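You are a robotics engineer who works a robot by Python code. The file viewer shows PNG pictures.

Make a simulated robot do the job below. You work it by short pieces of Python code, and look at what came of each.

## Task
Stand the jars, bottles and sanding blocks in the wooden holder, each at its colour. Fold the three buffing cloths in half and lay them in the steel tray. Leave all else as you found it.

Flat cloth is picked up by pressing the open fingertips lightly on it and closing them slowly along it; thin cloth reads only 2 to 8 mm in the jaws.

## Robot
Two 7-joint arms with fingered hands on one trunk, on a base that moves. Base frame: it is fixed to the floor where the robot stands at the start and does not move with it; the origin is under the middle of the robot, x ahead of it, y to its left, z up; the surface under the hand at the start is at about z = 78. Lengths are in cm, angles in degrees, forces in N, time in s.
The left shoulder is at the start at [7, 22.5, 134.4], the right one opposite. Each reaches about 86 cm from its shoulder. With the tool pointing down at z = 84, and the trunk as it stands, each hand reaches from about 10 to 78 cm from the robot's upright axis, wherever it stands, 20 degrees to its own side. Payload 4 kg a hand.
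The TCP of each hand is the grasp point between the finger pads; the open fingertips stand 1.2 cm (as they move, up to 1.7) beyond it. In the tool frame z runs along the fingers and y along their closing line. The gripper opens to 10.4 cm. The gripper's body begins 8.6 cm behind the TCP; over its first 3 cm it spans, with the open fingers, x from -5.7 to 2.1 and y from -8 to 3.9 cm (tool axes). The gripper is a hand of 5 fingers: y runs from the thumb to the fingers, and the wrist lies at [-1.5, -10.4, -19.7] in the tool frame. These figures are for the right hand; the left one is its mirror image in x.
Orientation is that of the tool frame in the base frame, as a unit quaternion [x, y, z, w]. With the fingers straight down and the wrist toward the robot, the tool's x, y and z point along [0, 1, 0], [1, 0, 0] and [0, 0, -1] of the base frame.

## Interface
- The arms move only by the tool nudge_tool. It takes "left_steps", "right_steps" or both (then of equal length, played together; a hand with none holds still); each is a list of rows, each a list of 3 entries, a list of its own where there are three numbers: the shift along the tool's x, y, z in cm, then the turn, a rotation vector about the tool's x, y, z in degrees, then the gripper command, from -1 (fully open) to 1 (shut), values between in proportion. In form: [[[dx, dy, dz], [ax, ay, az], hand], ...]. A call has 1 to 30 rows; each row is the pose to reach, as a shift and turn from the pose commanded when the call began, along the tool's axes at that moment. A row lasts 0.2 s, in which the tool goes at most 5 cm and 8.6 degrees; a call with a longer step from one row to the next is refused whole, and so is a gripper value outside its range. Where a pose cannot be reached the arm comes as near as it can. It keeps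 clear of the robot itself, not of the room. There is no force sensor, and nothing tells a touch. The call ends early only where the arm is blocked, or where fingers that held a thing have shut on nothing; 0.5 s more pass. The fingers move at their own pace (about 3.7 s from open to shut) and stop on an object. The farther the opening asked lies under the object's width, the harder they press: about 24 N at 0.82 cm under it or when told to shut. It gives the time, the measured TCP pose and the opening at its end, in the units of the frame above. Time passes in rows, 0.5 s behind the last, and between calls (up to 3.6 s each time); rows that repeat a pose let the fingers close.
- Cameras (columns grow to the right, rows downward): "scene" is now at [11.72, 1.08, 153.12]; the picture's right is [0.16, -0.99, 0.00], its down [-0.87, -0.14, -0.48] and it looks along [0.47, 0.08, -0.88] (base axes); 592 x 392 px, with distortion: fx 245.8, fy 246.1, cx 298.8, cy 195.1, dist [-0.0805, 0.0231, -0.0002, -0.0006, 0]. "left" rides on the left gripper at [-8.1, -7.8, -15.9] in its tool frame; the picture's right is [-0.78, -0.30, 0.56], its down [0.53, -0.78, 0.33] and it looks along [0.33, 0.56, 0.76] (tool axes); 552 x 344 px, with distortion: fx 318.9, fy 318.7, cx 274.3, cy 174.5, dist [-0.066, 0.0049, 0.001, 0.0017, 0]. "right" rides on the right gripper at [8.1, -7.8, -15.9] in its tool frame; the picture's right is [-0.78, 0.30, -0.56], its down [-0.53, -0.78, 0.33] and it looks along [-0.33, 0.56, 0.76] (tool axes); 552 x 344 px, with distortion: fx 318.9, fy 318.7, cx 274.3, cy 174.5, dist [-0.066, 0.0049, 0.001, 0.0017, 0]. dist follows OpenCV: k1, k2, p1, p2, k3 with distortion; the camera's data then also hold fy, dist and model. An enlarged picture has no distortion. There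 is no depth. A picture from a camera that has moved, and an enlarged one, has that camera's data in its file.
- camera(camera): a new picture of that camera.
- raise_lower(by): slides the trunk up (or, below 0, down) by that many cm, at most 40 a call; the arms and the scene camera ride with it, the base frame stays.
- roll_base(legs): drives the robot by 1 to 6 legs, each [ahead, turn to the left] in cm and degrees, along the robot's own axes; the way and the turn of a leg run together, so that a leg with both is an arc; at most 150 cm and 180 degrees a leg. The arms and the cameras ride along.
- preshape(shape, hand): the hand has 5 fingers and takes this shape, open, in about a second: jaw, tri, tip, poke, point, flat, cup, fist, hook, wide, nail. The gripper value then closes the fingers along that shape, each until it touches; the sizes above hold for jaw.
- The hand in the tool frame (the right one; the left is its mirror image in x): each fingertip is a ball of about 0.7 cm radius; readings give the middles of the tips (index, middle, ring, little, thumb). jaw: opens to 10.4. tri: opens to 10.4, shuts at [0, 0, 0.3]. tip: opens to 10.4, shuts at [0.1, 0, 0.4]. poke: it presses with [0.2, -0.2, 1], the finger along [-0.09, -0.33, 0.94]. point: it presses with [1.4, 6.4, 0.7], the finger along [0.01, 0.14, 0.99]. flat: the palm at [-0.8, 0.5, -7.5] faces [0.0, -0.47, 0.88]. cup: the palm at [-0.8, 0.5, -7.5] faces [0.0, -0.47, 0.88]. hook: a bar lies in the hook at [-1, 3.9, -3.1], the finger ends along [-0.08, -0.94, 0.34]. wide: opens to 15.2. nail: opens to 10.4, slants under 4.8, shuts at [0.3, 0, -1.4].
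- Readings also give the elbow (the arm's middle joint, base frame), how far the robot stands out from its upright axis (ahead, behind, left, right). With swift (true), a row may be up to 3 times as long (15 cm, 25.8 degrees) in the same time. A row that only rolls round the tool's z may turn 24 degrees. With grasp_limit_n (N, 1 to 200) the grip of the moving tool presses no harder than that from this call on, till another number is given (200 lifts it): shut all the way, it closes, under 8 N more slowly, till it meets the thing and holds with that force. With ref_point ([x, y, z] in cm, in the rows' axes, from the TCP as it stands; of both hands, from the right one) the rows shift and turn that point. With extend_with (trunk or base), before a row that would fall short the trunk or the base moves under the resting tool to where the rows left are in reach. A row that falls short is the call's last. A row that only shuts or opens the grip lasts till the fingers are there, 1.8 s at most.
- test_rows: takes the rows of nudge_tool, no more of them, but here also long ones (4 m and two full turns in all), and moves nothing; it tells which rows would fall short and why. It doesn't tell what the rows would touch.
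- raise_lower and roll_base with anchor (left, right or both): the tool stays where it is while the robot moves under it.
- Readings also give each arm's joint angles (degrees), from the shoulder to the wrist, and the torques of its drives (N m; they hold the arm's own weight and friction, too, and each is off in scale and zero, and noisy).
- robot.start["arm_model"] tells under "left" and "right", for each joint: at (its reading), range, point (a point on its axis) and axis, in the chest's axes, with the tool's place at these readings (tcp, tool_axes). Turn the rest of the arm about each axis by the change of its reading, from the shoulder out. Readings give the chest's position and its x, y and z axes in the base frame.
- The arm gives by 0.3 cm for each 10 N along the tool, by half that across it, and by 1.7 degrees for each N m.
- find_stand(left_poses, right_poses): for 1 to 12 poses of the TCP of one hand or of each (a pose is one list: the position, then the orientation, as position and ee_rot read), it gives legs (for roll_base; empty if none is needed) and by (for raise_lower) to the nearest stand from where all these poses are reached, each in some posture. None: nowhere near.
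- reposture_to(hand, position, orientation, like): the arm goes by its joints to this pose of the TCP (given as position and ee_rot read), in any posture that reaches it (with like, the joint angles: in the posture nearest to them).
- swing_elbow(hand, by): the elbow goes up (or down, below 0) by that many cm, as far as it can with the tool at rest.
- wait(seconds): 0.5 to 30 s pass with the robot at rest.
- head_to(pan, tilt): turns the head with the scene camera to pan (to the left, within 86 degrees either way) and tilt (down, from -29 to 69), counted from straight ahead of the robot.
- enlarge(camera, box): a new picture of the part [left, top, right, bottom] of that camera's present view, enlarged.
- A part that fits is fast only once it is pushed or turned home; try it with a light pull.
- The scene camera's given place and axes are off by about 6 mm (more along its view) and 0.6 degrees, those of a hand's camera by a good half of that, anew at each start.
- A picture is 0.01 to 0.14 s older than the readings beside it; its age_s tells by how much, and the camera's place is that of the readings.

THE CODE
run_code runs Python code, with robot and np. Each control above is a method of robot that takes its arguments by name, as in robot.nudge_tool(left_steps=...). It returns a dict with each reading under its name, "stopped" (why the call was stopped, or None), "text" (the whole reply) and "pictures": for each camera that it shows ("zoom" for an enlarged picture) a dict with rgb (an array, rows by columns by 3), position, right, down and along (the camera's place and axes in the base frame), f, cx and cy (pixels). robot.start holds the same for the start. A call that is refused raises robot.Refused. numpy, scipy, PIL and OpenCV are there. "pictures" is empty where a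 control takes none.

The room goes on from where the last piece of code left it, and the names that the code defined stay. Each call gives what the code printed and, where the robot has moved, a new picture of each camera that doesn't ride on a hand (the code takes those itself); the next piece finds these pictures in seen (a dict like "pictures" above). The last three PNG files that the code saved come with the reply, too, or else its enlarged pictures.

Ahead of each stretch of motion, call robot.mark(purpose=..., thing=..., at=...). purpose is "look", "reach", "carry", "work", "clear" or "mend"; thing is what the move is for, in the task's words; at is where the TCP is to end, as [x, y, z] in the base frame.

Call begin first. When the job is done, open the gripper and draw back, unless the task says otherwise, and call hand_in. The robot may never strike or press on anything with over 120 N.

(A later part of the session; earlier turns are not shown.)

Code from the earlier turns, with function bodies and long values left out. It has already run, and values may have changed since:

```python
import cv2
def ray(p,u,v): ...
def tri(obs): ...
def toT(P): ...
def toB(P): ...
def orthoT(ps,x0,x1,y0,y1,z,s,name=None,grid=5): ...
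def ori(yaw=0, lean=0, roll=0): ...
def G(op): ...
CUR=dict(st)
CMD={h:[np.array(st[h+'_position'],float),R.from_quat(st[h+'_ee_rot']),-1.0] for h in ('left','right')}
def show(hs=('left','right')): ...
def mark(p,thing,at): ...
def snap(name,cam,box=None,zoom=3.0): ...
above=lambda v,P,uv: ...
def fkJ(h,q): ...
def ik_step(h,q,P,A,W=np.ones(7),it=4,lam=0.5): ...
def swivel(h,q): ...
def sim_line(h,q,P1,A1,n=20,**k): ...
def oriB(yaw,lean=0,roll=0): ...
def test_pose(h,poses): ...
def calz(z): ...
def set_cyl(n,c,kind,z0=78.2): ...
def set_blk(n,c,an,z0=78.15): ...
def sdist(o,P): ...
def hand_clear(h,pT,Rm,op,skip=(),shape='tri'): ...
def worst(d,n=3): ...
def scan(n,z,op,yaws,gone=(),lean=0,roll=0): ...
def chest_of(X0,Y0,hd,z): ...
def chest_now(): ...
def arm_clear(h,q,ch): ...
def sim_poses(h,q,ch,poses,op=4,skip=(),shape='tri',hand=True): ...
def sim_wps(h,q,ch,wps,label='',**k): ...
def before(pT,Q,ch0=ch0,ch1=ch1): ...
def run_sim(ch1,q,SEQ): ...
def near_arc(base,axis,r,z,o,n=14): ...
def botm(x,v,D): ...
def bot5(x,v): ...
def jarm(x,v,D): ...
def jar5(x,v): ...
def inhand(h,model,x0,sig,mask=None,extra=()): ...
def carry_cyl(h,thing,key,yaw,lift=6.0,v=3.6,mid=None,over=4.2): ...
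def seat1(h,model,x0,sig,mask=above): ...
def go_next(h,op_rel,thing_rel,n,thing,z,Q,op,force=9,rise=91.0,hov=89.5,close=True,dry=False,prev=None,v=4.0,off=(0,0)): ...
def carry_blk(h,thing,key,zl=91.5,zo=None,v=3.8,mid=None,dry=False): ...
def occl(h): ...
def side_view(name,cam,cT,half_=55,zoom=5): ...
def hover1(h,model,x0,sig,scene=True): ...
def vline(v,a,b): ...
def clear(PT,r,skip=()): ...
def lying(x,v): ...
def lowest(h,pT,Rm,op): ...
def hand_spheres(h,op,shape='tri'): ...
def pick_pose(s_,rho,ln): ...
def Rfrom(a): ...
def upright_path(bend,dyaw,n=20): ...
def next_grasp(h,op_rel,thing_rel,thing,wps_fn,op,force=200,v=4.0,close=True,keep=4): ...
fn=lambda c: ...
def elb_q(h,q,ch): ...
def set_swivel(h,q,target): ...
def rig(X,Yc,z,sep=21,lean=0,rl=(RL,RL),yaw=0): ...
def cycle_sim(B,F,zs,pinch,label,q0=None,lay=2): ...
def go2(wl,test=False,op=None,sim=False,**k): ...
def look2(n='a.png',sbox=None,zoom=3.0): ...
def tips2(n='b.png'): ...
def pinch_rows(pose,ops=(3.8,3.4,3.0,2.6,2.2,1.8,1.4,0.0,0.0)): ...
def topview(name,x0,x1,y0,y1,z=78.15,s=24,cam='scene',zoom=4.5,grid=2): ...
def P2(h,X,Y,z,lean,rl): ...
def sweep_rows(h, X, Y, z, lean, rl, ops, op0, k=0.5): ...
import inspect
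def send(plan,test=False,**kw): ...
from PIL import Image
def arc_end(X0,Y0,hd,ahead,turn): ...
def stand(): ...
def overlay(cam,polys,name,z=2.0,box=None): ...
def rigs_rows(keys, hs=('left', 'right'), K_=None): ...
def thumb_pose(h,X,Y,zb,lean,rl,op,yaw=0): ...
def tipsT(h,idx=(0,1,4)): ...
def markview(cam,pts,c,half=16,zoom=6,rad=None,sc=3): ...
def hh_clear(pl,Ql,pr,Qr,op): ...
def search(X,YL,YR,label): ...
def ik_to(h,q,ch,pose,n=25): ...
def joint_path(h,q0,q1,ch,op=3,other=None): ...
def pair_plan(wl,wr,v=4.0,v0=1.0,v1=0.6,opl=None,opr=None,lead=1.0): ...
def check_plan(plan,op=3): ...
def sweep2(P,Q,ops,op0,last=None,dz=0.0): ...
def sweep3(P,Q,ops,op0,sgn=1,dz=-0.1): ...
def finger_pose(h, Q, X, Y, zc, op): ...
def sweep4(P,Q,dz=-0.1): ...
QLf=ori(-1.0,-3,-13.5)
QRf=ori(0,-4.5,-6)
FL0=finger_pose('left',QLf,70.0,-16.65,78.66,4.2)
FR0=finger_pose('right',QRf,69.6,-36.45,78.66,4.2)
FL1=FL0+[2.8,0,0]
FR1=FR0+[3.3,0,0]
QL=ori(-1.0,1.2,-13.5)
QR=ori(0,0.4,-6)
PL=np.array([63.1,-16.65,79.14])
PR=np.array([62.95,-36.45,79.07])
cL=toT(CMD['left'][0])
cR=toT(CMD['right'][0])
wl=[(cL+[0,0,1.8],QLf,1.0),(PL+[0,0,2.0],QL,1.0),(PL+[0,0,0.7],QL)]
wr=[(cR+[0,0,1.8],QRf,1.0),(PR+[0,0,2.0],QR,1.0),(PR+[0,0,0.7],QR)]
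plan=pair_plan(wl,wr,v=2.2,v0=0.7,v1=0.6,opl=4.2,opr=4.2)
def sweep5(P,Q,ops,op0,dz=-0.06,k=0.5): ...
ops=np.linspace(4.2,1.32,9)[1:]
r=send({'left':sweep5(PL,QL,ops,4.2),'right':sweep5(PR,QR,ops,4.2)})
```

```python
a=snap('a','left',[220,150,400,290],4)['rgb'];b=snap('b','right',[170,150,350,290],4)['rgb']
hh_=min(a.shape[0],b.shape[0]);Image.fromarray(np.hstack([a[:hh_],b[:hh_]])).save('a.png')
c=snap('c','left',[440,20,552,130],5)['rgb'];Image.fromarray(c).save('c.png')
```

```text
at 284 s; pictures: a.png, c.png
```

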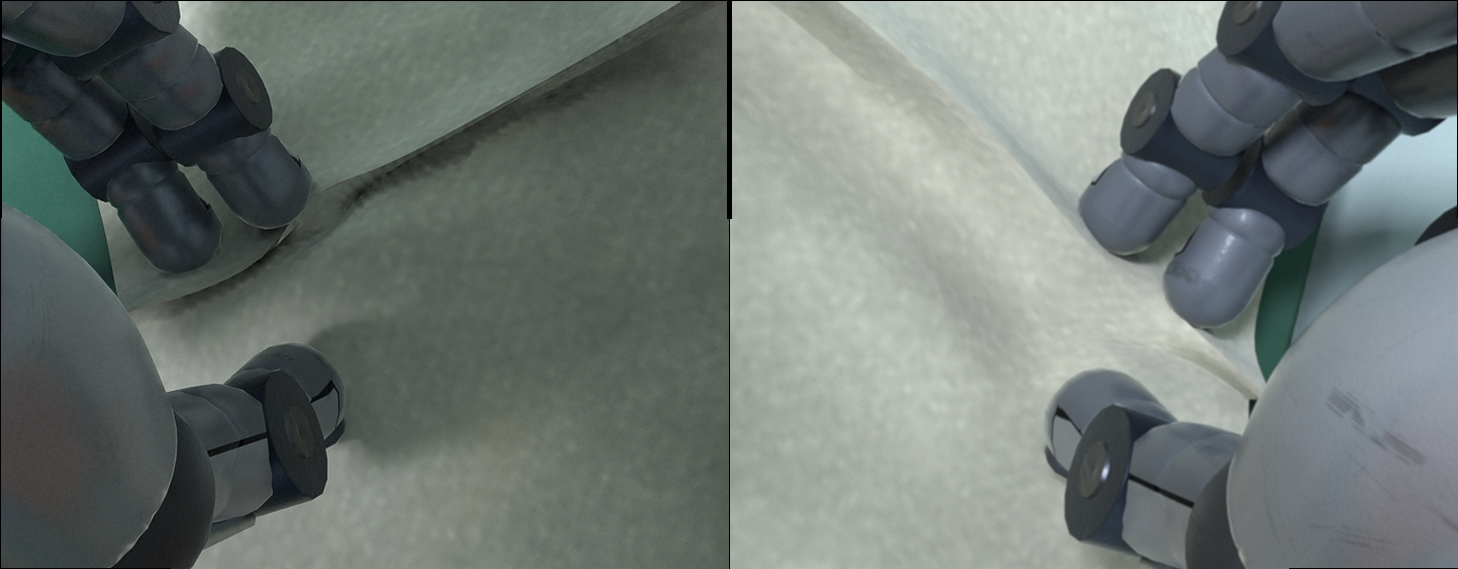

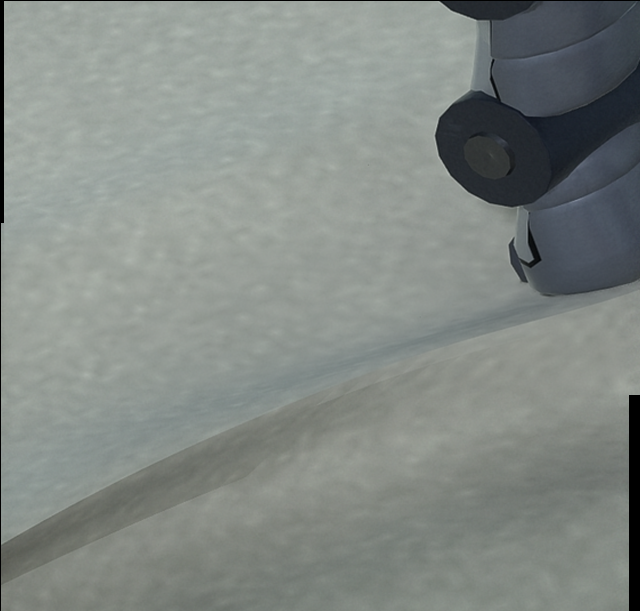

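```python
plan={}
for h,Q in (('left',QL),('right',QR)):
    c=toT(CMD[h][0])
    ps=[(toB(c+[-b,0,0]),Q) for b in (0.15,0.35,0.55,0.75,0.9,1.0,1.0,1.0)]
    plan[h]=(ps,[1.0]*len(ps))
r=send(plan,grasp_limit_n=10);show()
print(CUR['left_fingertips'],CUR['right_fingertips']);tips2('a.png')
if not r['short']:
    plan={}
    for h,Q in (('left',QL),('right',QR)):
        c=toT(CMD[h][0]);plan[h]=([(toB(c+[dx,0,dz]),Q) for dx,dz in ((0,0.4),(0.1,1.1),(0.3,2.0),(0.5,2.9),(0.6,3.5))],[1.0]*5)
    r=send(plan);show()
look2('l2.png');topview('tw.png',47,80,-42,-10,z=78.15,s=30,zoom=6,grid=1)
```

```text
left T [ 60.47 -16.68  79.41] yaw/lean/roll [ -1.35   1.2  -13.78] err [-0.19 -0.05  0.33] open 0.0 elbowT [ 42.21  19.03 104.5 ] q [52.7, -5.9, -90.9, 68.7, 15.0, -63.5, 94.9]
right T [ 60.61 -36.39  79.23] yaw/lean/roll [ 0.08  0.92 -5.94] err [0.1  0.06 0.22] open 0.89 elbowT [ 19.87 -30.36  93.1 ] q [3.7, 17.0, 11.3, 97.5, 17.5, -66.0, -11.5]
t 286.0 chest [  9.11   2.29 124.3 ] stopped None
[[-0.86, -0.19, 0.3], [0.92, 1.08, 0.32], [2.53, -0.69, -5.94], [3.53, -0.8, -6.45], [0.16, -0.12, 0.24]] [[0.8, 0.94, 0.29], [-0.73, 0.78, 0.19], [-2.47, -0.37, -6.55], [-3.7, -0.53, -6.95], [0.13, -0.43, -0.04]]
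STOPPED/SHORT 0.15830983572496618 clock: 287.8
left_position: [63.11, -5.37, 82.65]
left_ee_rot: [0.643, 0.757, -0.07, 0.096]
left_opening: 0.0
left_shape: tri
left_fingertips: [[-0.86, -0.19, 0.3], [0.92, 1.08, 0.32], [2.5, -0.51, -6.6], [3.68, -0.54, -7.05], [0.16, -0.12, 0.24]]
left_joint angles: [55.7, -5.0, -89.4, 72.5, 18.2, -67.1, 93.5]
left_joint torques: [15.97, -4.3, 6.7, 4.17, -0.76, 0.32, -0.18]
left_elbow: [39.1, 27.1, 106.0]
right_position: [66.67, -24.94, 82.49]
right_ee_rot: [0.639, 0.767, -0.03, 0.043]
right_opening: 0.0
right_shape: tri
right_fingertips: [[0.94, 0.53, 0.4], [-0.94, 0.36, 0.37], [-2.57, -0.7, -5.63], [-3.65, -0.78, -6.17], [-0.05, -0.62, 0.28]]
right_joint angles: [6.1, 17.5, 12.1, 100.9, 17.5, -72.0, -11.1]
right_joint torques: [9.97, 6.13, 1.66, 5.6, 0.06, 0.71, 0.0]
right_elbow: [26.3, -26.4, 93.4]
left joints allow a turn about the tool's z of: [60.0, -30.0]
right joints allow a turn about the tool's z of: [70.0, -180.0]
trunk travel left (down, up): [-73.9, 20.1]
robot x, y, heading: [8.48, 3.6, 9.6]
stands out: [57.0, 27.0, 31.0, 44.0]
chest position: [8.66, 3.83, 124.37]
chest axes: [[0.9854, 0.1705, -0.0002], [-0.1705, 0.9854, 0.0002], [0.0003, -0.0002, 1.0]]
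head pan, tilt: [15.0, 55.1]
stopped in row 5 (right hand): the held thing left the tool; the commanded pose is now the measured one
left T [ 61.12 -16.62  82.65] yaw/lean/roll [ -1.16   1.03 -13.6 ] err [0. 0. 0.] open 0.0 elbowT [ 43.33  19.63 106.  ] q [55.7, -5.0, -89.4, 72.5, 18.2, -67.1, 93.5]
right T [ 61.1  -36.51  82.49] yaw/lean/roll [ 0.03  0.52 -5.99] err [0. 0. 0.] open 0.0 elbowT [ 21.13 -30.7   93.4 ] q [6.1, 17.5, 12.1, 100.9, 17.5, -72.0, -11.1]
t 287.8 chest [  9.21   2.21 124.37] stopped stopped in row 5 (right hand): the held thing left the tool; the commanded pose is now the measured one
at 288 s; pictures: scene, a.png, l2.png, tw.png
```

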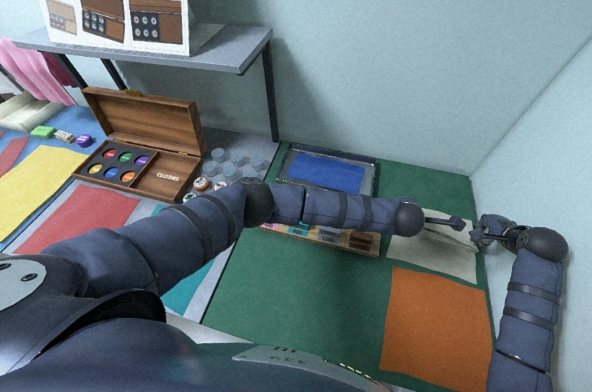

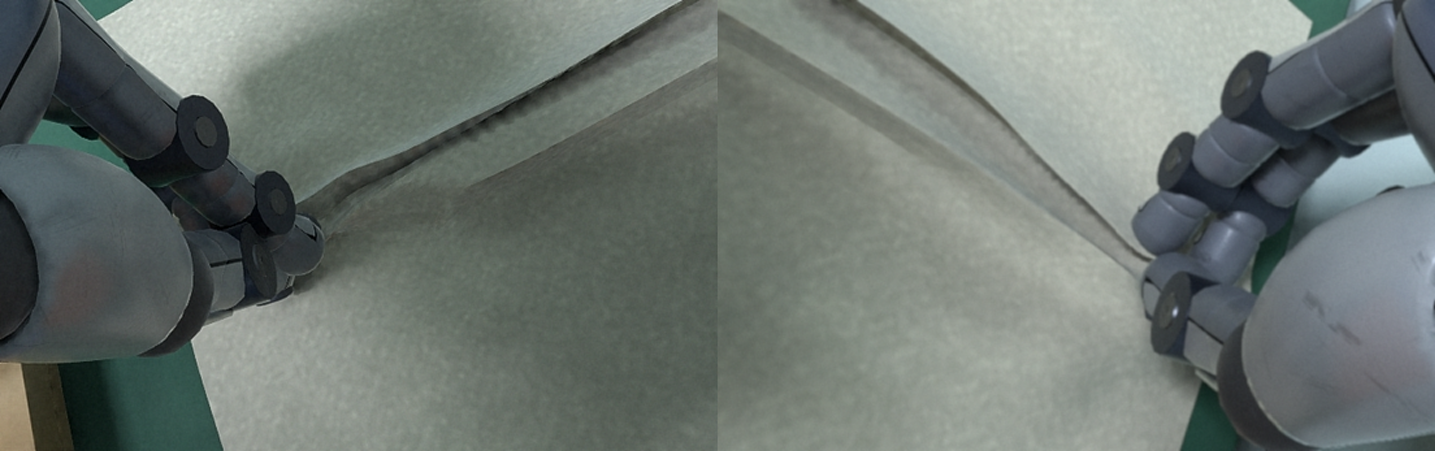

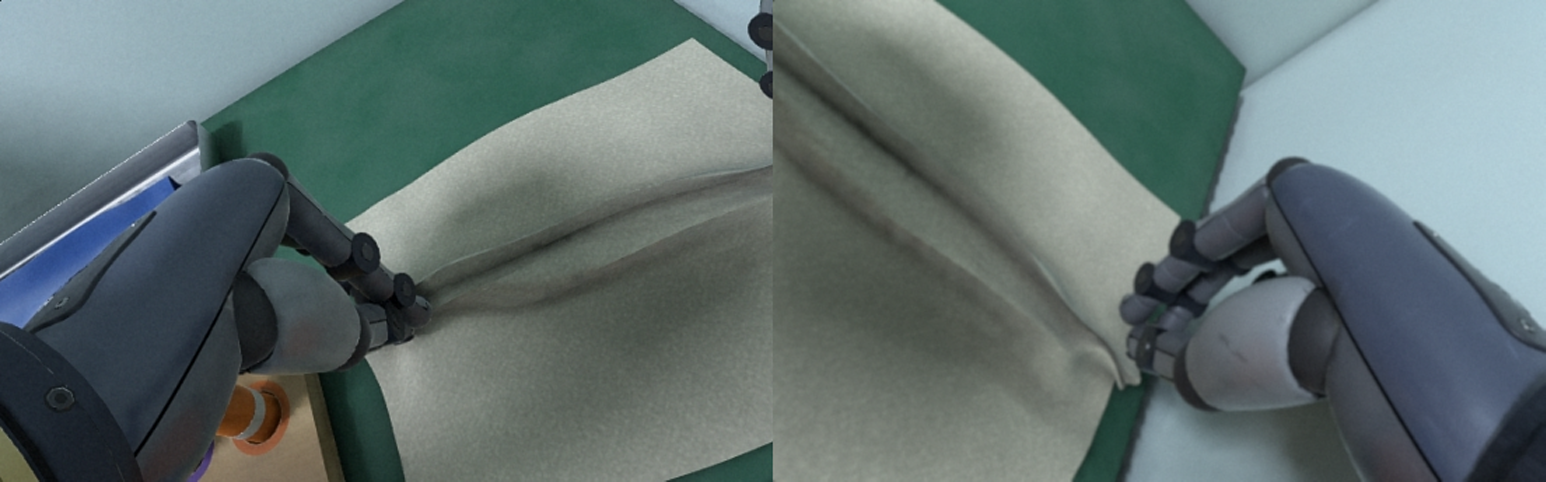

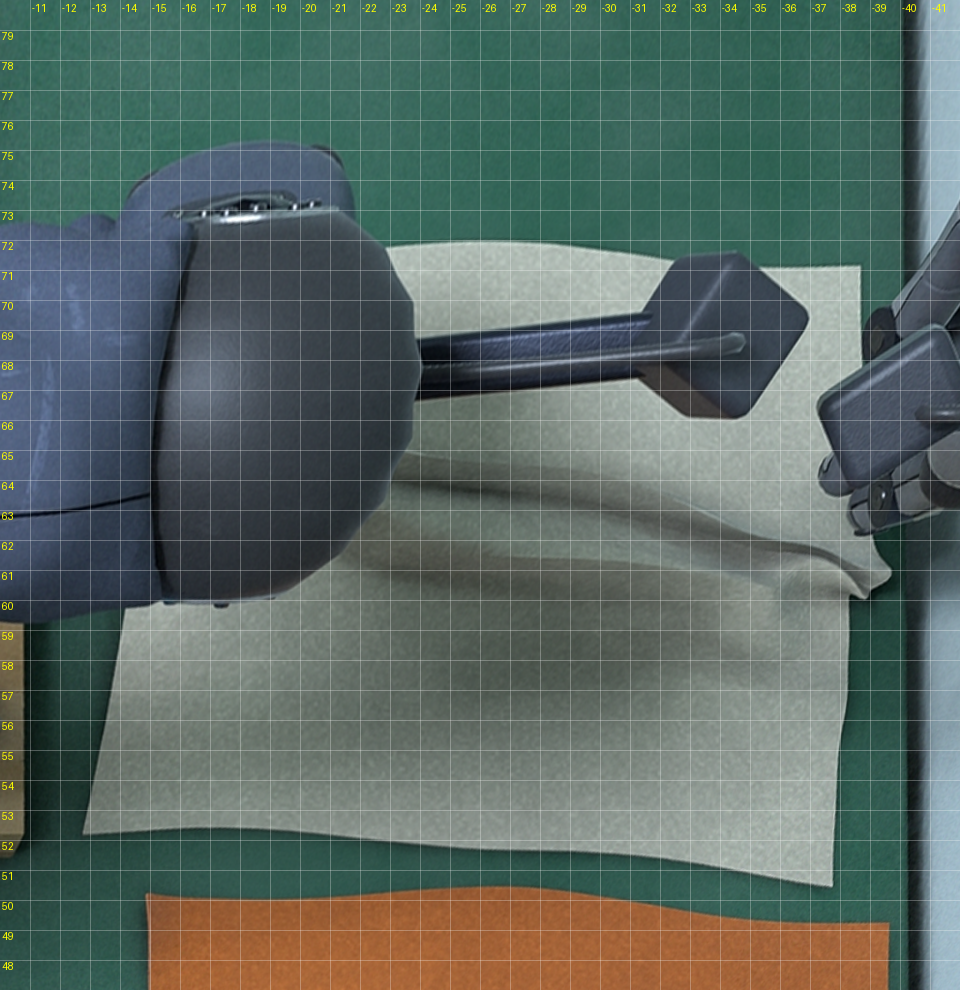

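```python
p=snap('a','left',None,2.5);orthoT([p],48,78,-42,-10,78.2,26,'b.png',grid=1)
p=snap('b','right',[150,120,400,344],3.5);orthoT([p],54,70,-42,-28,78.5,55,'c.png',grid=1)
topview('tw.png',54,70,-42,-28,z=78.5,s=55,zoom=6,grid=1)
```

```text
at 288 s; pictures: b.png, c.png, tw.png
```

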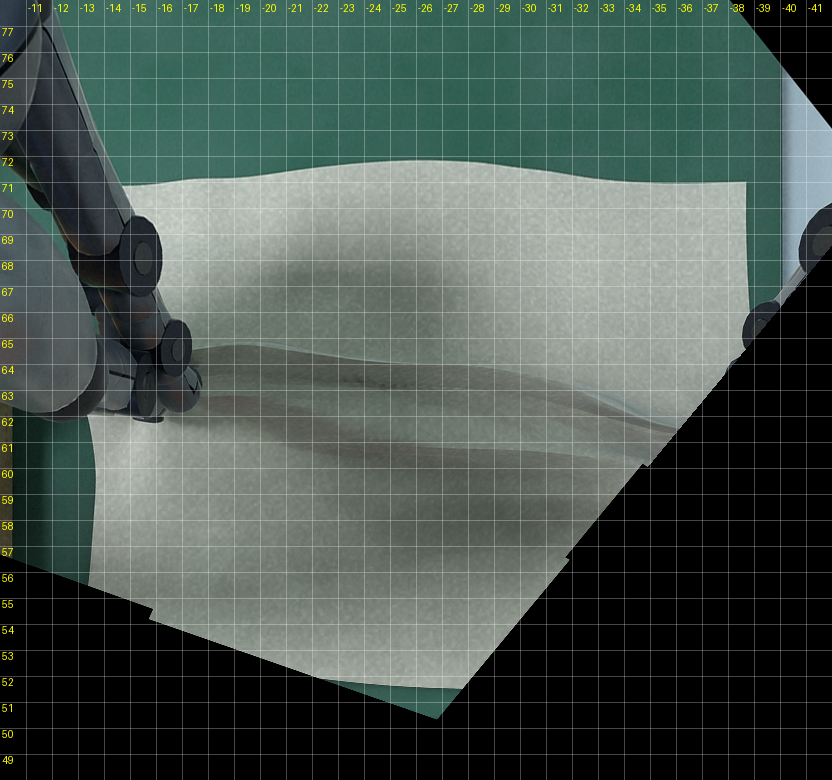

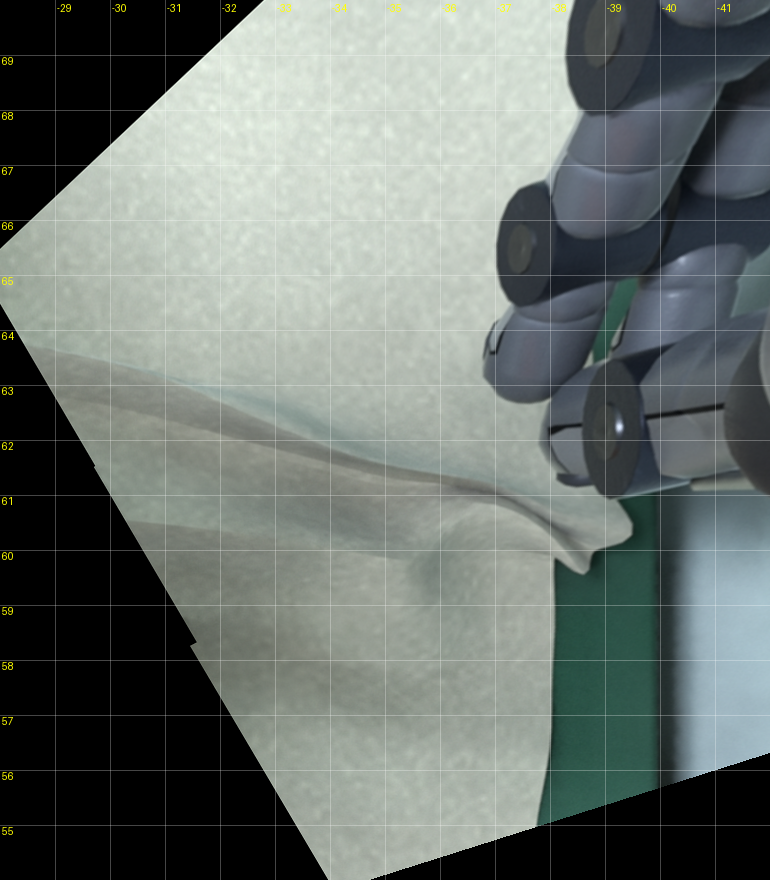

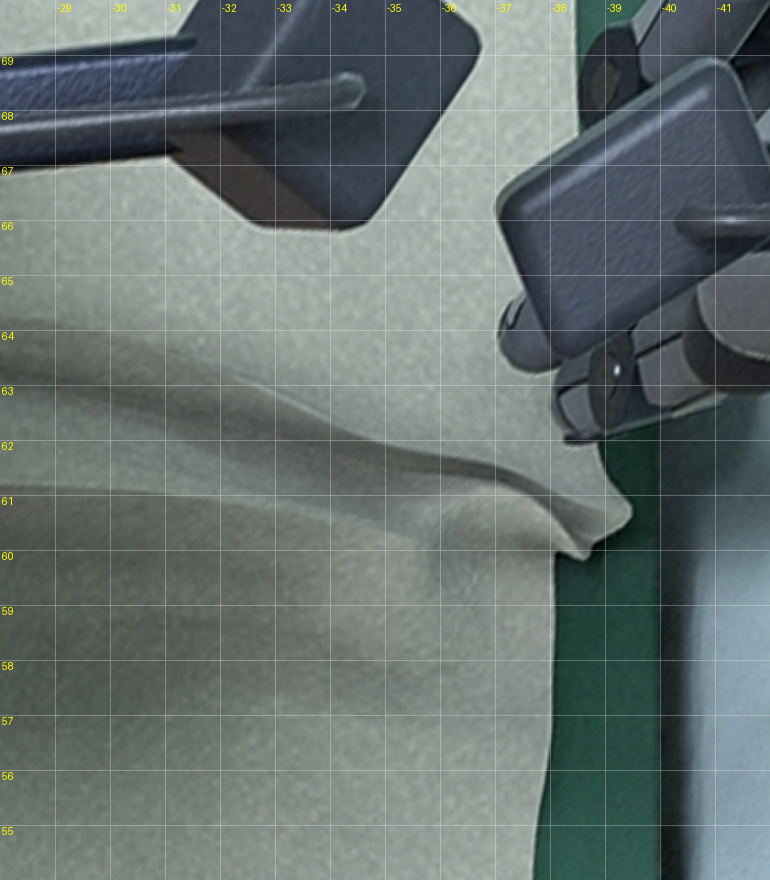

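```python
for h in ('left','right'): print(h,toT(CMD[h][0]).round(2),CMD[h][2])
QR=ori(0,0.6,-5);PR=np.array([60.75,-35.95,79.06])
cR=toT(CMD['right'][0])
ps=[(toB(cR+(PR+[0,0,2.6]-cR)*t),QR) for t in (0.2,0.5,0.8,1.0)]+[(toB(PR+[0,0,dz]),QR) for dz in (1.9,1.1,0.5,0.15,0.0)]
print([round(hh_clear(toT(CMD['left'][0]),CMD['left'][1],toT(p),Q,2),1) for p,Q in ps])
mark('mend','white buffing cloth',PR)
r=send({'right':(ps,[G(2.3)]*len(ps))});show();print(tipsT('right').round(2))
p=snap('b','right',[170,150,350,290],4);Image.fromarray(p['rgb']).save('a.png')
```

```text
left [ 61.12 -16.62  82.65] 1.0
right [ 61.1  -36.51  82.49] 1.0
[np.float64(0.3), np.float64(0.3), np.float64(0.3), np.float64(0.2), np.float64(0.7), np.float64(1.2), np.float64(1.6), np.float64(1.9), np.float64(2.0)]
left T [ 61.06 -16.6   82.68] yaw/lean/roll [ -1.16   1.02 -13.76] err [-0.06  0.02  0.03] open 0.0 elbowT [ 43.31  19.54 106.  ] q [55.7, -5.0, -89.4, 72.5, 18.2, -67.0, 93.5]
right T [ 60.79 -35.94  79.27] yaw/lean/roll [-0.07  0.94 -4.89] err [0.04 0.01 0.21] open 2.21 elbowT [ 20.15 -29.91  93.  ] q [4.2, 16.1, 11.8, 97.3, 17.8, -66.4, -11.9]
t 289.9 chest [  9.13   2.26 124.38] stopped None
[[ 62.67 -35.13  78.79]
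 [ 62.75 -36.93  78.97]
 [ 58.81 -35.96  78.93]]
at 290 s; pictures: scene, a.png
```

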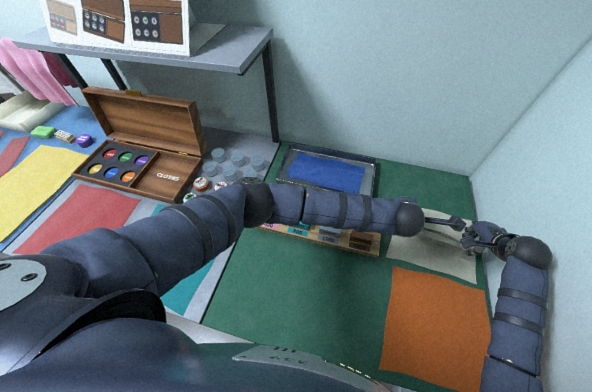

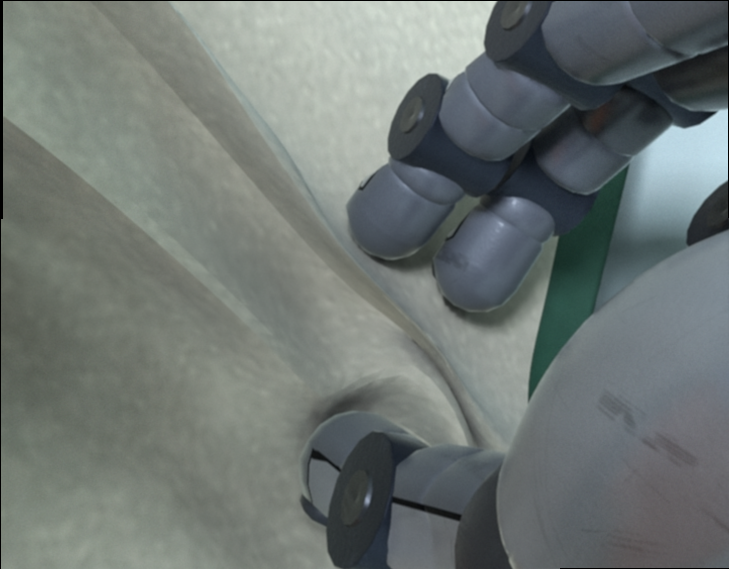

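```python
mark('work','white buffing cloth',PR+[-1.1,0,0])
ops=(1.95,1.6,1.27,0,0,0,0,0);bk=(0.12,0.28,0.45,0.68,0.9,1.08,1.2,1.2)
r=send({'right':([(toB(PR+[-b,0,-0.05*min(1,b)]),QR) for b in bk],[G(o) for o in ops])});show();print(CUR['right_fingertips'])
p=snap('b','right',[170,150,350,290],4);Image.fromarray(p['rgb']).save('a.png')
if not r['short']:
    c=toT(CMD['right'][0]);tg=np.array([60.8,-36.2,82.6])
    r=send({'right':([(toB(c+(tg-c)*[t*t,t*t,t]),ori(0,0.6,-5-t)) for t in (0.1,0.28,0.52,0.78,1.0)],[1.0]*5)});show();print(CUR['right_fingertips'])
look2('l2.png');topview('tw.png',47,80,-42,-10,z=78.15,s=30,zoom=6,grid=1)
```

```text
left T [ 61.09 -16.61  82.64] yaw/lean/roll [ -1.16   1.02 -13.76] err [-0.03  0.02 -0.01] open 0.0 elbowT [ 43.31  19.54 106.  ] q [55.7, -5.0, -89.4, 72.5, 18.2, -67.0, 93.5]
right T [ 59.64 -35.95  79.18] yaw/lean/roll [-0.07  0.94 -4.89] err [ 0.09 -0.    0.17] open 1.19 elbowT [ 18.94 -29.89  92.9 ] q [1.9, 16.1, 12.5, 99.5, 18.3, -66.3, -11.8]
t 292.0 chest [  9.19   2.24 124.37] stopped None
[[0.87, 1.09, 0.26], [-0.93, 1.11, 0.16], [-2.5, -0.52, -6.49], [-3.67, -0.58, -7.08], [0.08, -0.49, -0.1]]
left T [ 61.11 -16.62  82.64] yaw/lean/roll [ -1.16   1.02 -13.76] err [-0.01  0.   -0.01] open 0.0 elbowT [ 43.31  19.54 106.  ] q [55.7, -5.0, -89.4, 72.5, 18.2, -67.0, 93.5]
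right T [ 60.83 -36.21  82.65] yaw/lean/roll [-0.07  0.77 -5.93] err [ 0.03 -0.01  0.05] open 0.7 elbowT [ 20.72 -30.72  93.4 ] q [5.4, 17.5, 11.8, 101.9, 17.5, -72.1, -10.4]
t 293.5 chest [  9.2    2.22 124.37] stopped None
[[0.77, 0.94, 0.36], [-0.78, 0.98, 0.39], [-2.5, -0.52, -6.49], [-3.67, -0.58, -7.08], [0.07, -0.5, 0.08]]
at 294 s; pictures: scene, a.png, l2.png, tw.png
```

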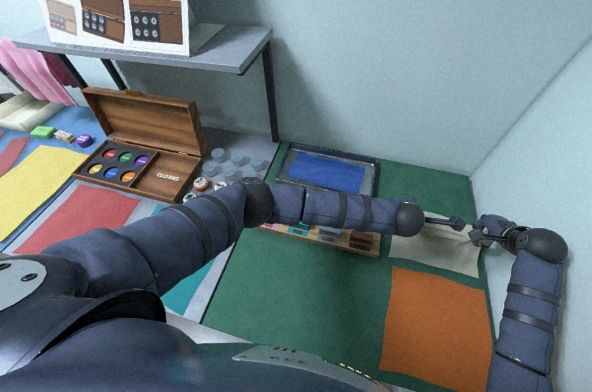

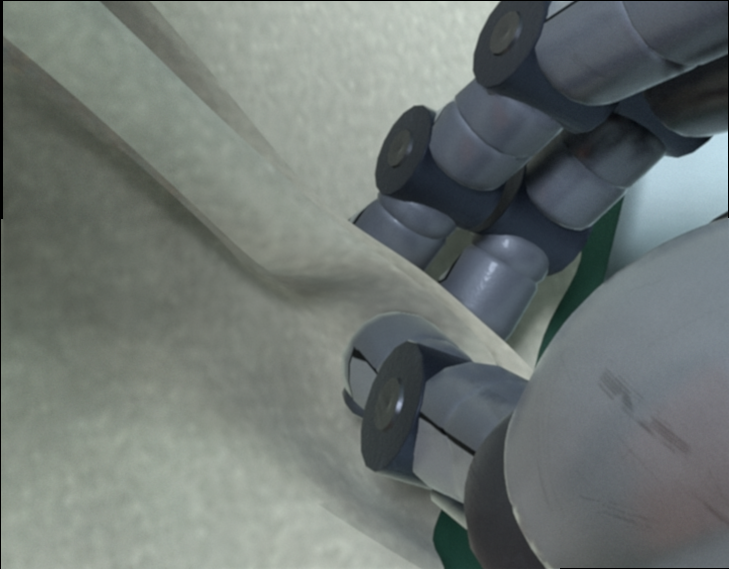

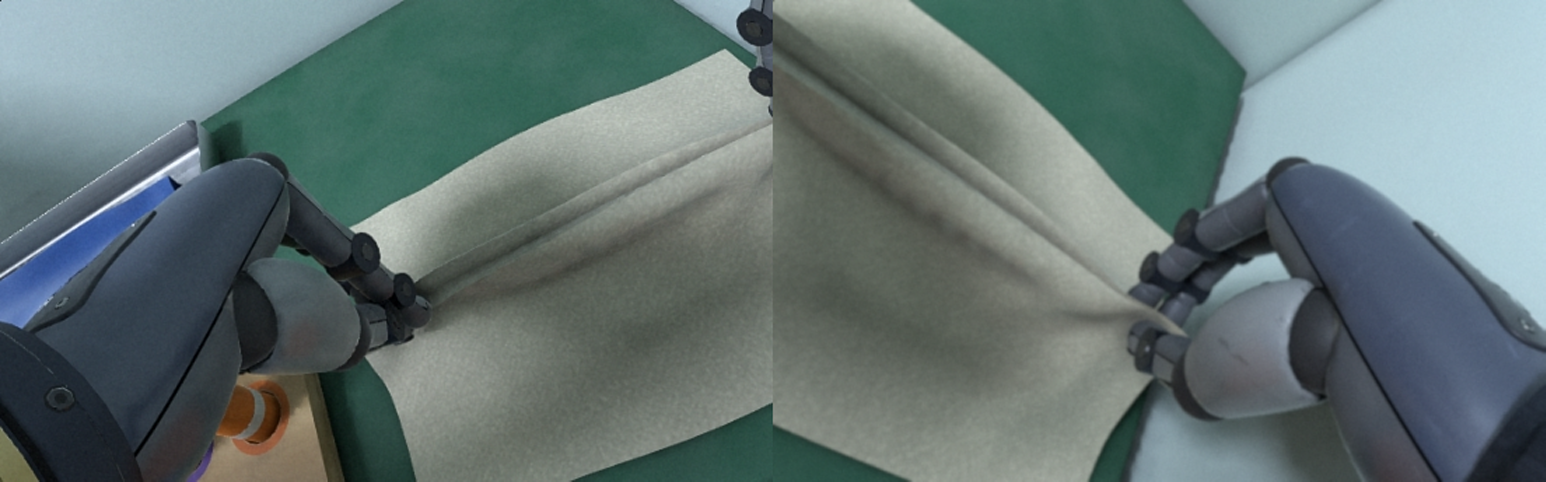

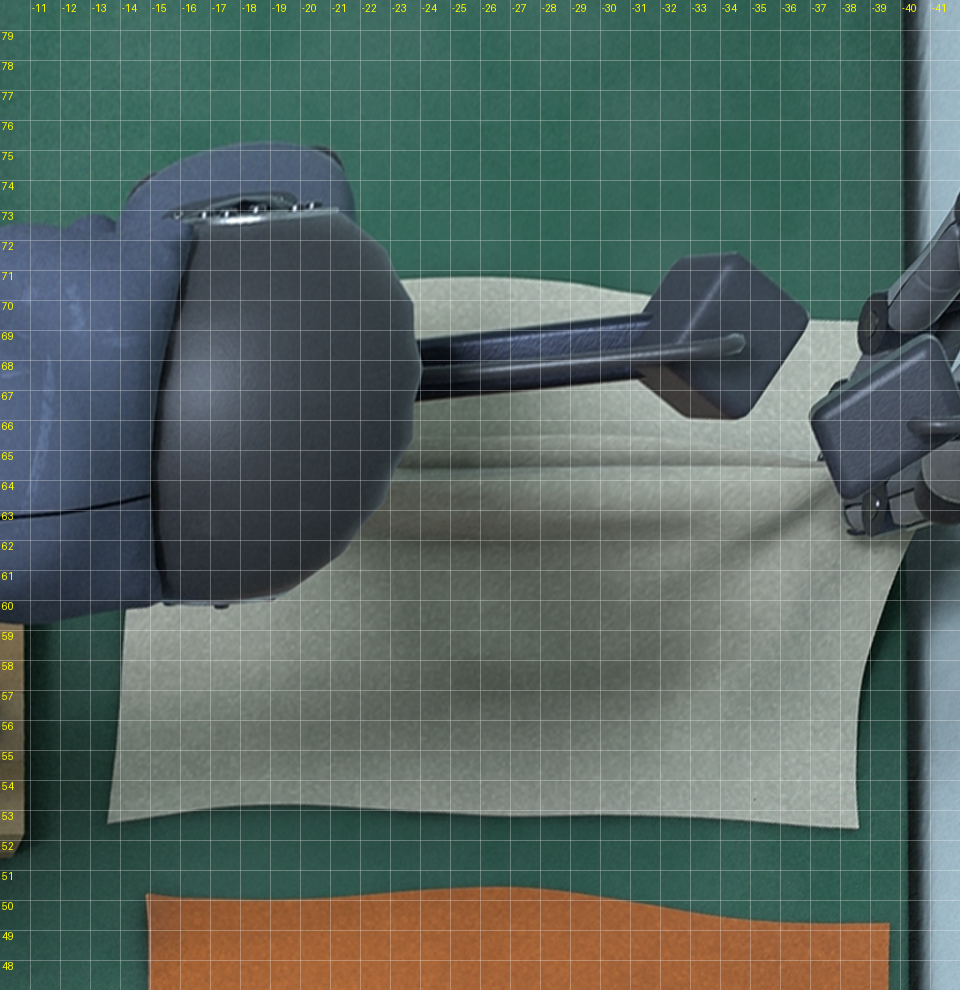

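```python
def rigw(X,Yc,z,lean=1,rl=(13.5,-6),sep=19.6,dx=0.25):
    return {'left':(np.array([X+dx*0,Yc+sep/2,z]),ori(-1,lean,-rl[0])),'right':(np.array([X+dx*0-0.0,Yc-sep/2,z]),ori(0,lean,rl[1]))}
ch=chest_now()
for h in ('left','right'):
    q=sim_wps(h,np.array(CUR[h+'_joint angles']),ch,[rigw(61.3,-26.4,88)[h],rigw(65,-25.4,94.5)[h]],h+' lift',op=0.5)
    q=sim_wps(h,q,ch,[rigw(66.5,-15,95,rl=(12,-4))[h],rigw(66.3,9.5,94,rl=(8,1))[h]],'carry',op=0.5)
    q=sim_wps(h,q,ch,[rigw(66.3,9.5,88,rl=(8,1))[h],rigw(72,9.5,84.5,rl=(8,1))[h],rigw(80.5,9.5,82,rl=(8,1))[h]],'lay',op=0.5)
g=rigw(66,9,90,rl=(8,1));print(hh_clear(*g['left'],*g['right'],1))
r=go2([rigw(61.3,-26.4,88),rigw(65,-25.4,94.5)],test=True,v=2.2)
```

```text
left lift      elbow [ 47.  21. 112.] sw 68 reach 54.0 err 0.0 q [ 66.  -3. -81.  78.  29. -76.  86.] | arm:bot_orange 12.8 arm:bot_purple 13.9 | bot_orange 2.2 holder 5.2
carry          elbow [ 37.  49. 115.] sw 82 reach 52.2 err 0.0 q [ 64.  50. -77. 108.  42. -62.  67.] | arm:shelf 9.6 arm:bot_yellow 21.8 | bot_yellow 7.9 bot_orange 7.9
lay            elbow [ 44.  37. 111.] sw 82 reach 58.2 err 0.0 q [ 62.  27. -81.  57.  51. -38.  45.] | arm:shelf 5.6 arm:jar_red 14.6 | tray 3.2 jar_green 5.1
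right lift     elbow [ 29. -32.  96.] sw 16 reach 43.5 err 0.0 q [ 21.  20.   9. 105.  18. -90.  -7.] | arm:rwall 2.2 arm:table 8.6 | rwall 1.7 bot_orange 20.1
carry          elbow [ 32. -14.  96.] sw 2 reach 44.9 err 0.0 q [ 27. -11. -24.  98. -13. -92.  22.] | arm:rwall 3.2 arm:table 10.6 | rwall 2.7 bot_purple 7.3
lay            elbow [ 41. -13. 104.] sw 6 reach 61.2 err 0.0 q [ 47. -12. -19.  42.  -9. -54.  26.] | arm:bot_purple 10.1 arm:bot_orange 10.1 | tray 3.2 bot_purple 3.7
-0.4453096097926297
9 rows: ['every row is in reach']
at 294 s; pictures: scene
```

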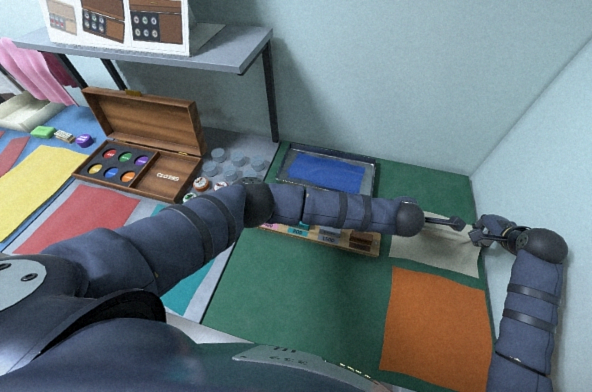

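```python
mark('carry','white buffing cloth',[80.5,9.5,82])
r=go2([rigw(61.3,-26.4,88),rigw(65,-25.4,94.5)],v=2.2);show()
look2('l2.png')
p=snap('s','scene',[370,170,540,290],3.4);Image.fromarray(cv2.resize(p['rgb'],None,fx=1.8,fy=1.8,interpolation=cv2.INTER_CUBIC)).save('s.png')
```

```text
left T [ 64.96 -15.58  94.52] yaw/lean/roll [ -1.16   1.03 -13.6 ] err [-0.04  0.02  0.02] open 0.0 elbowT [ 47.35  21.04 113.4 ] q [70.3, -2.4, -85.8, 78.5, 33.2, -73.4, 89.4]
right T [ 64.96 -35.18  94.47] yaw/lean/roll [ 0.02  0.69 -5.84] err [-0.04  0.02 -0.03] open 0.7 elbowT [ 28.85 -32.41  96.4 ] q [21.2, 20.7, 8.4, 105.1, 17.8, -90.2, -6.3]
t 295.8 chest [  9.19   2.24 124.36] stopped None
at 296 s; pictures: scene, l2.png, s.png
```

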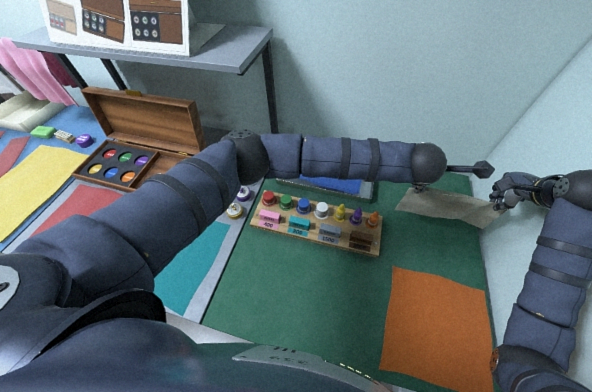

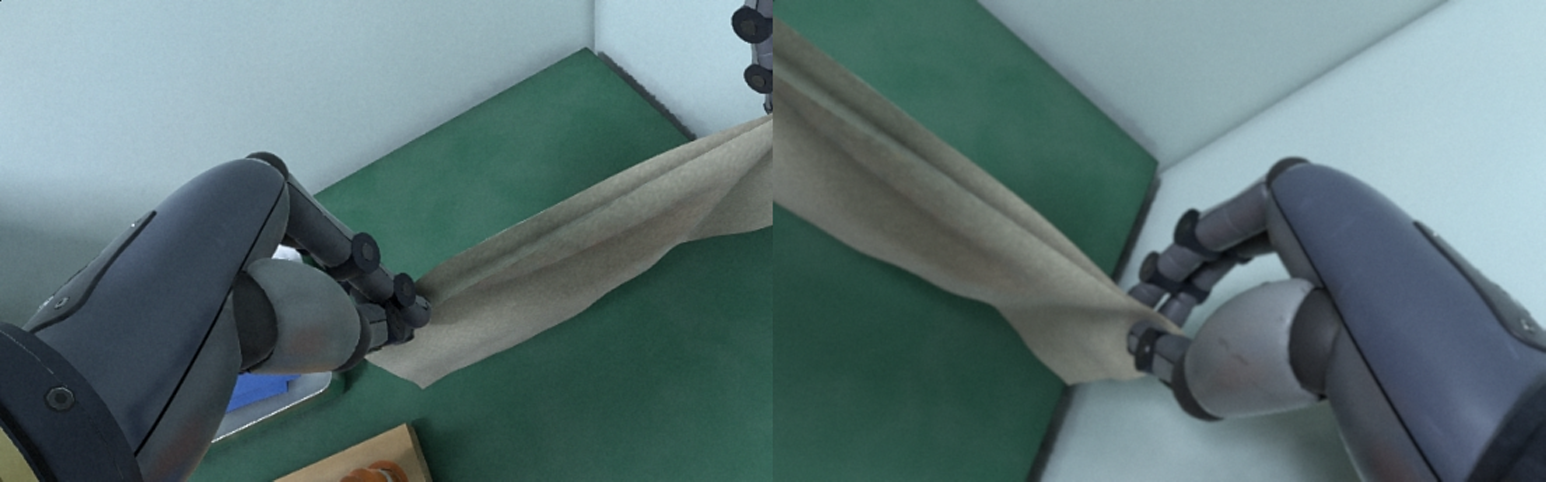

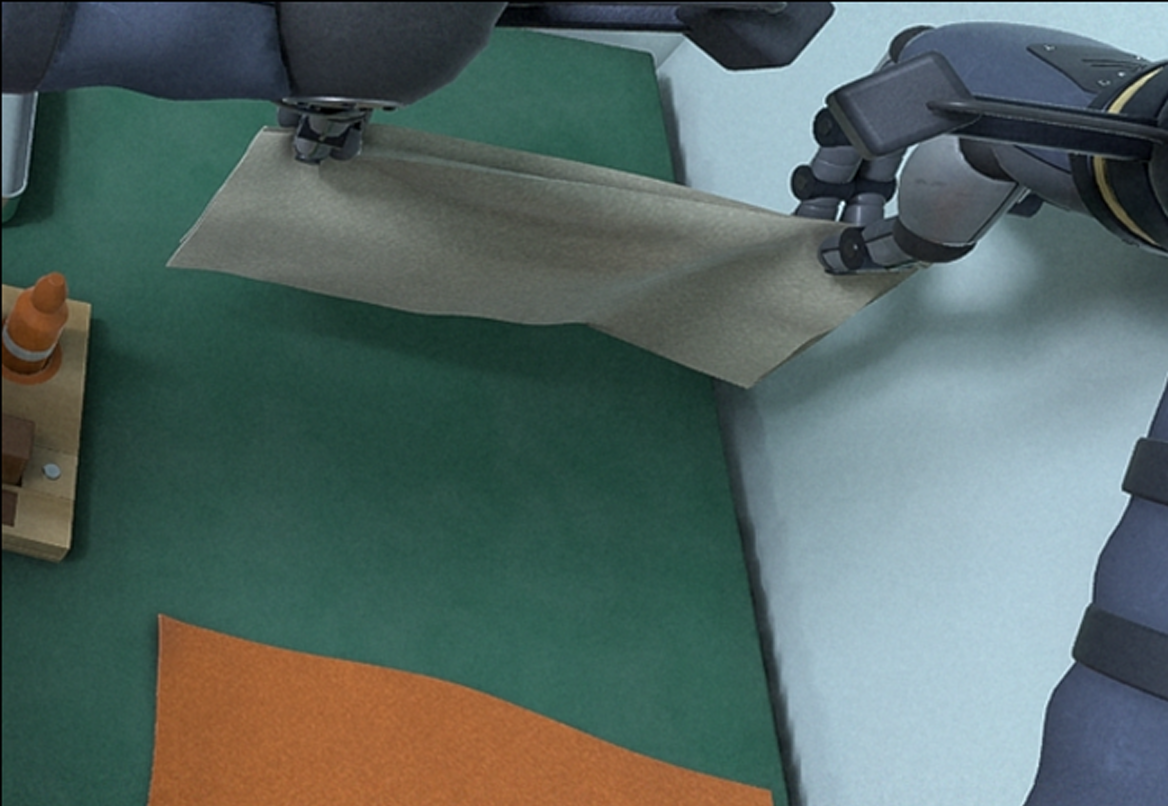

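```python
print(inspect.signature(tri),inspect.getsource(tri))
pl_=snap('a','left',[230,220,380,320],4);pr_=snap('b','right',[150,220,300,320],4)
k=min(pl_['rgb'].shape[0],pr_['rgb'].shape[0]);Image.fromarray(np.hstack([pl_['rgb'][:k],pr_['rgb'][:k]])).save('a.png');print(pl_['rgb'].shape,pr_['rgb'].shape)
s1=snap('s1','scene',[385,185,425,225],6);s2=snap('s2','scene',[465,195,505,235],6)
Image.fromarray(cv2.resize(np.hstack([s1['rgb'][:380],s2['rgb'][:380]]),None,fx=1.3,fy=1.3,interpolation=cv2.INTER_CUBIC)).save('b.png');print(s1['rgb'].shape,s2['rgb'].shape)
```

```text
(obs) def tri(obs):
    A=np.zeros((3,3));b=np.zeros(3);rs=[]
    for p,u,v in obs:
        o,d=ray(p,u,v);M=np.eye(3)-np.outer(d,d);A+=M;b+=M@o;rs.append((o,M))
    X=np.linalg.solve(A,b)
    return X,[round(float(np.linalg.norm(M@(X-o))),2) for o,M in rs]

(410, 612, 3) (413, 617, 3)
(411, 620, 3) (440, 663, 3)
at 298 s; pictures: a.png, b.png
```

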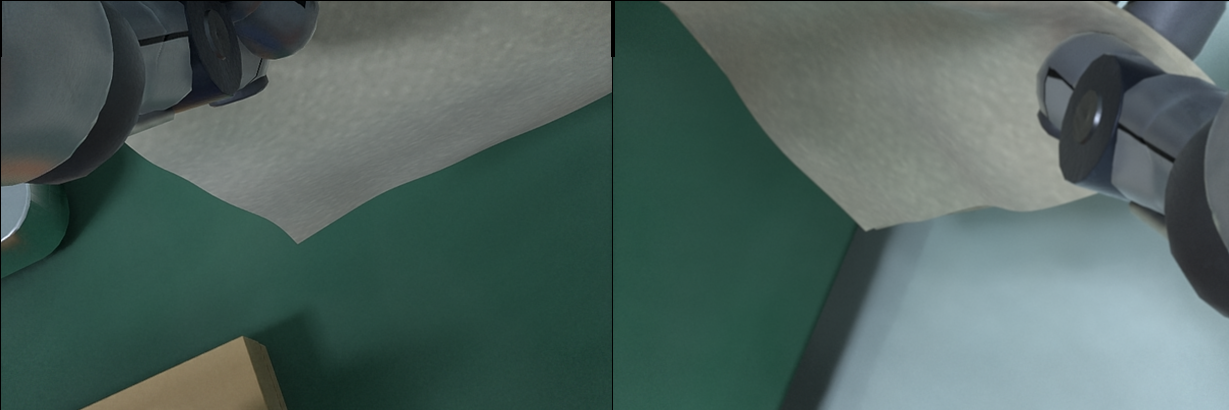

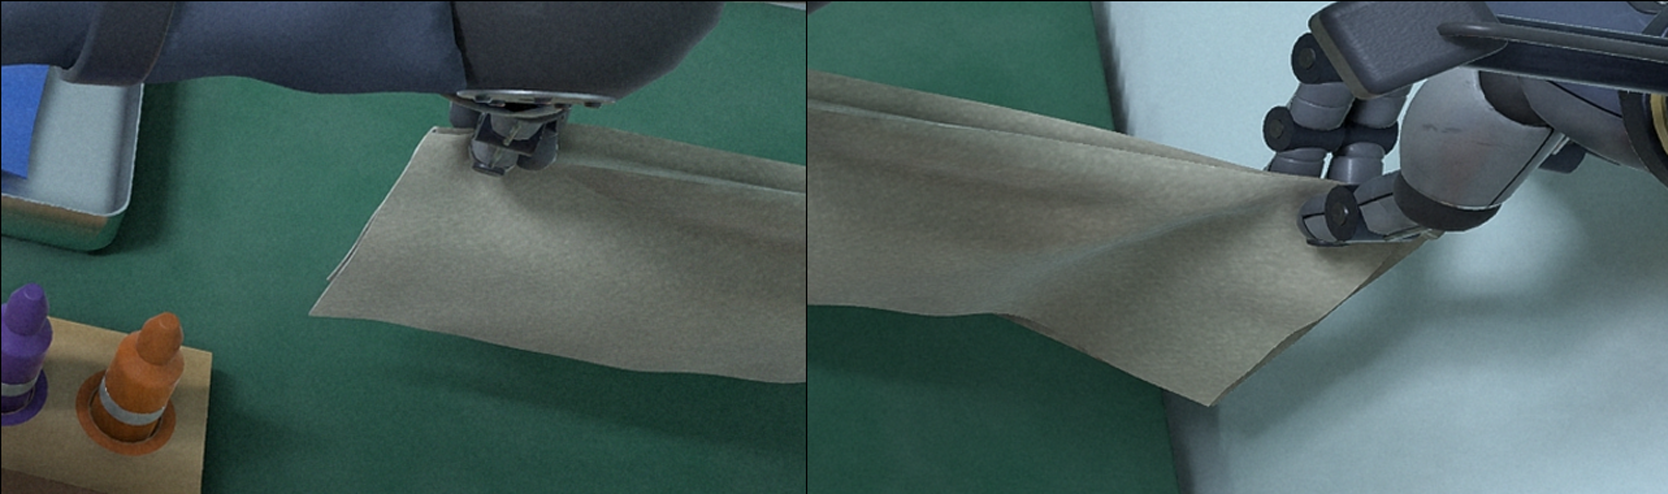

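```python
X,e=tri([(pl_,298,243),(s1,309/1.3,316/1.3)]);print('near left',toT(X).round(2),e)
X2,e=tri([(pr_,865-612,231),(s2,1210/1.3-620,406/1.3)]);print('near right',toT(X2).round(2),e)
# far-left corner: along its ray, at several X'
o,d=ray(s1,326/1.3,280/1.3);o=toT(o);d=toT(d)
for x in (64,65,66,67): print(x,(o+d*(x-o[0])/d[0]).round(2))
# lower edge of the near layer, right cam/left cam against scene
print(tipsT('left').round(2),tipsT('right').round(2))
```

```text
near left [ 64.92 -13.14  82.76] [0.04, 0.04]
near right [ 63.95 -37.47  84.47] [0.0, 0.0]
64 [ 64.   -12.6   86.52]
65 [ 65.   -12.99  85.15]
66 [ 66.   -13.38  83.78]
67 [ 67.   -13.77  82.41]
[[ 64.75 -16.49  94.43]
 [ 66.06 -14.78  94.01]
 [ 64.84 -15.48  94.25]] [[ 65.9  -34.45  94.04]
 [ 65.94 -36.    94.17]
 [ 64.46 -35.12  94.38]]
at 298 s; pictures: none, as the robot has not moved
```

```python
def rig2(XL,XR,Yc,zL,zR,lean,rl,sep=19.55,yaw=0):
    s=np.sqrt(max(sep**2-(XL-XR)**2-(zL-zR)**2,1))
    return {'left':(np.array([XL,Yc+s/2,zL]),ori(yaw,lean,-rl[0])),'right':(np.array([XR,Yc-s/2,zR]),ori(yaw,lean,rl[1]))}
RLw=(8,2)
Wc=[rig2(71,71,-13,95,94.5,8,(11.5,-3)),rig2(81,81,6,94.5,93.3,18,(8.5,1.5)),rig2(84.6,84.6,9.5,92.6,90.9,20,RLw)]
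Wl=[rig2(83.6,83.6,9.5,91.0,89.3,20,RLw),rig2(78.3,79.2,9.5,86.3,85.4,14,RLw,yaw=2),rig2(73.5,75.2,9.5,81.7,81.6,7,RLw,yaw=4)]
ch=chest_now()
for h in ('left','right'):
    q=sim_wps(h,np.array(CUR[h+'_joint angles']),ch,[w[h] for w in Wc],h+' carry',op=0.5)
    q=sim_wps(h,q,ch,[w[h] for w in Wl],'lay',op=0.5)
print([round(hh_clear(*w['left'],*w['right'],1),1) for w in Wc+Wl])
r=go2(Wc+Wl,test=True,v=3)
```

```text
left carry     elbow [ 44.  41. 115.] sw 87 reach 54.5 err 0.0 q [ 70.  33. -87.  71.  24. -37.  76.] | arm:shelf 2.4 arm:bwall 19.6 | shelf 3.6 bwall 5.8
lay            elbow [ 40.  43. 111.] sw 89 reach 54.5 err 0.0 q [ 60.  38. -90.  83.  23. -45.  82.] | arm:shelf 2.4 arm:jar_green 11.7 | tray 1.6 shelf 3.6
right carry    elbow [ 39. -13. 102.] sw 1 reach 58.2 err 0.0 q [ 42. -13. -15.  57. -20. -47.  27.] | arm:rwall 3.2 arm:table 11.1 | rwall 2.7 bwall 5.8
lay            elbow [ 33. -14.  97.] sw -1 reach 58.2 err 0.0 q [ 29. -11. -17.  68. -12. -56.  19.] | arm:bot_orange 7.9 arm:bot_purple 8.0 | tray 3.0 bwall 5.8
[np.float64(-0.4), np.float64(-0.6), np.float64(-0.5), np.float64(-0.5), np.float64(-0.6), np.float64(-0.5)]
24 rows: ['every row is in reach']
at 298 s; pictures: scene
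```

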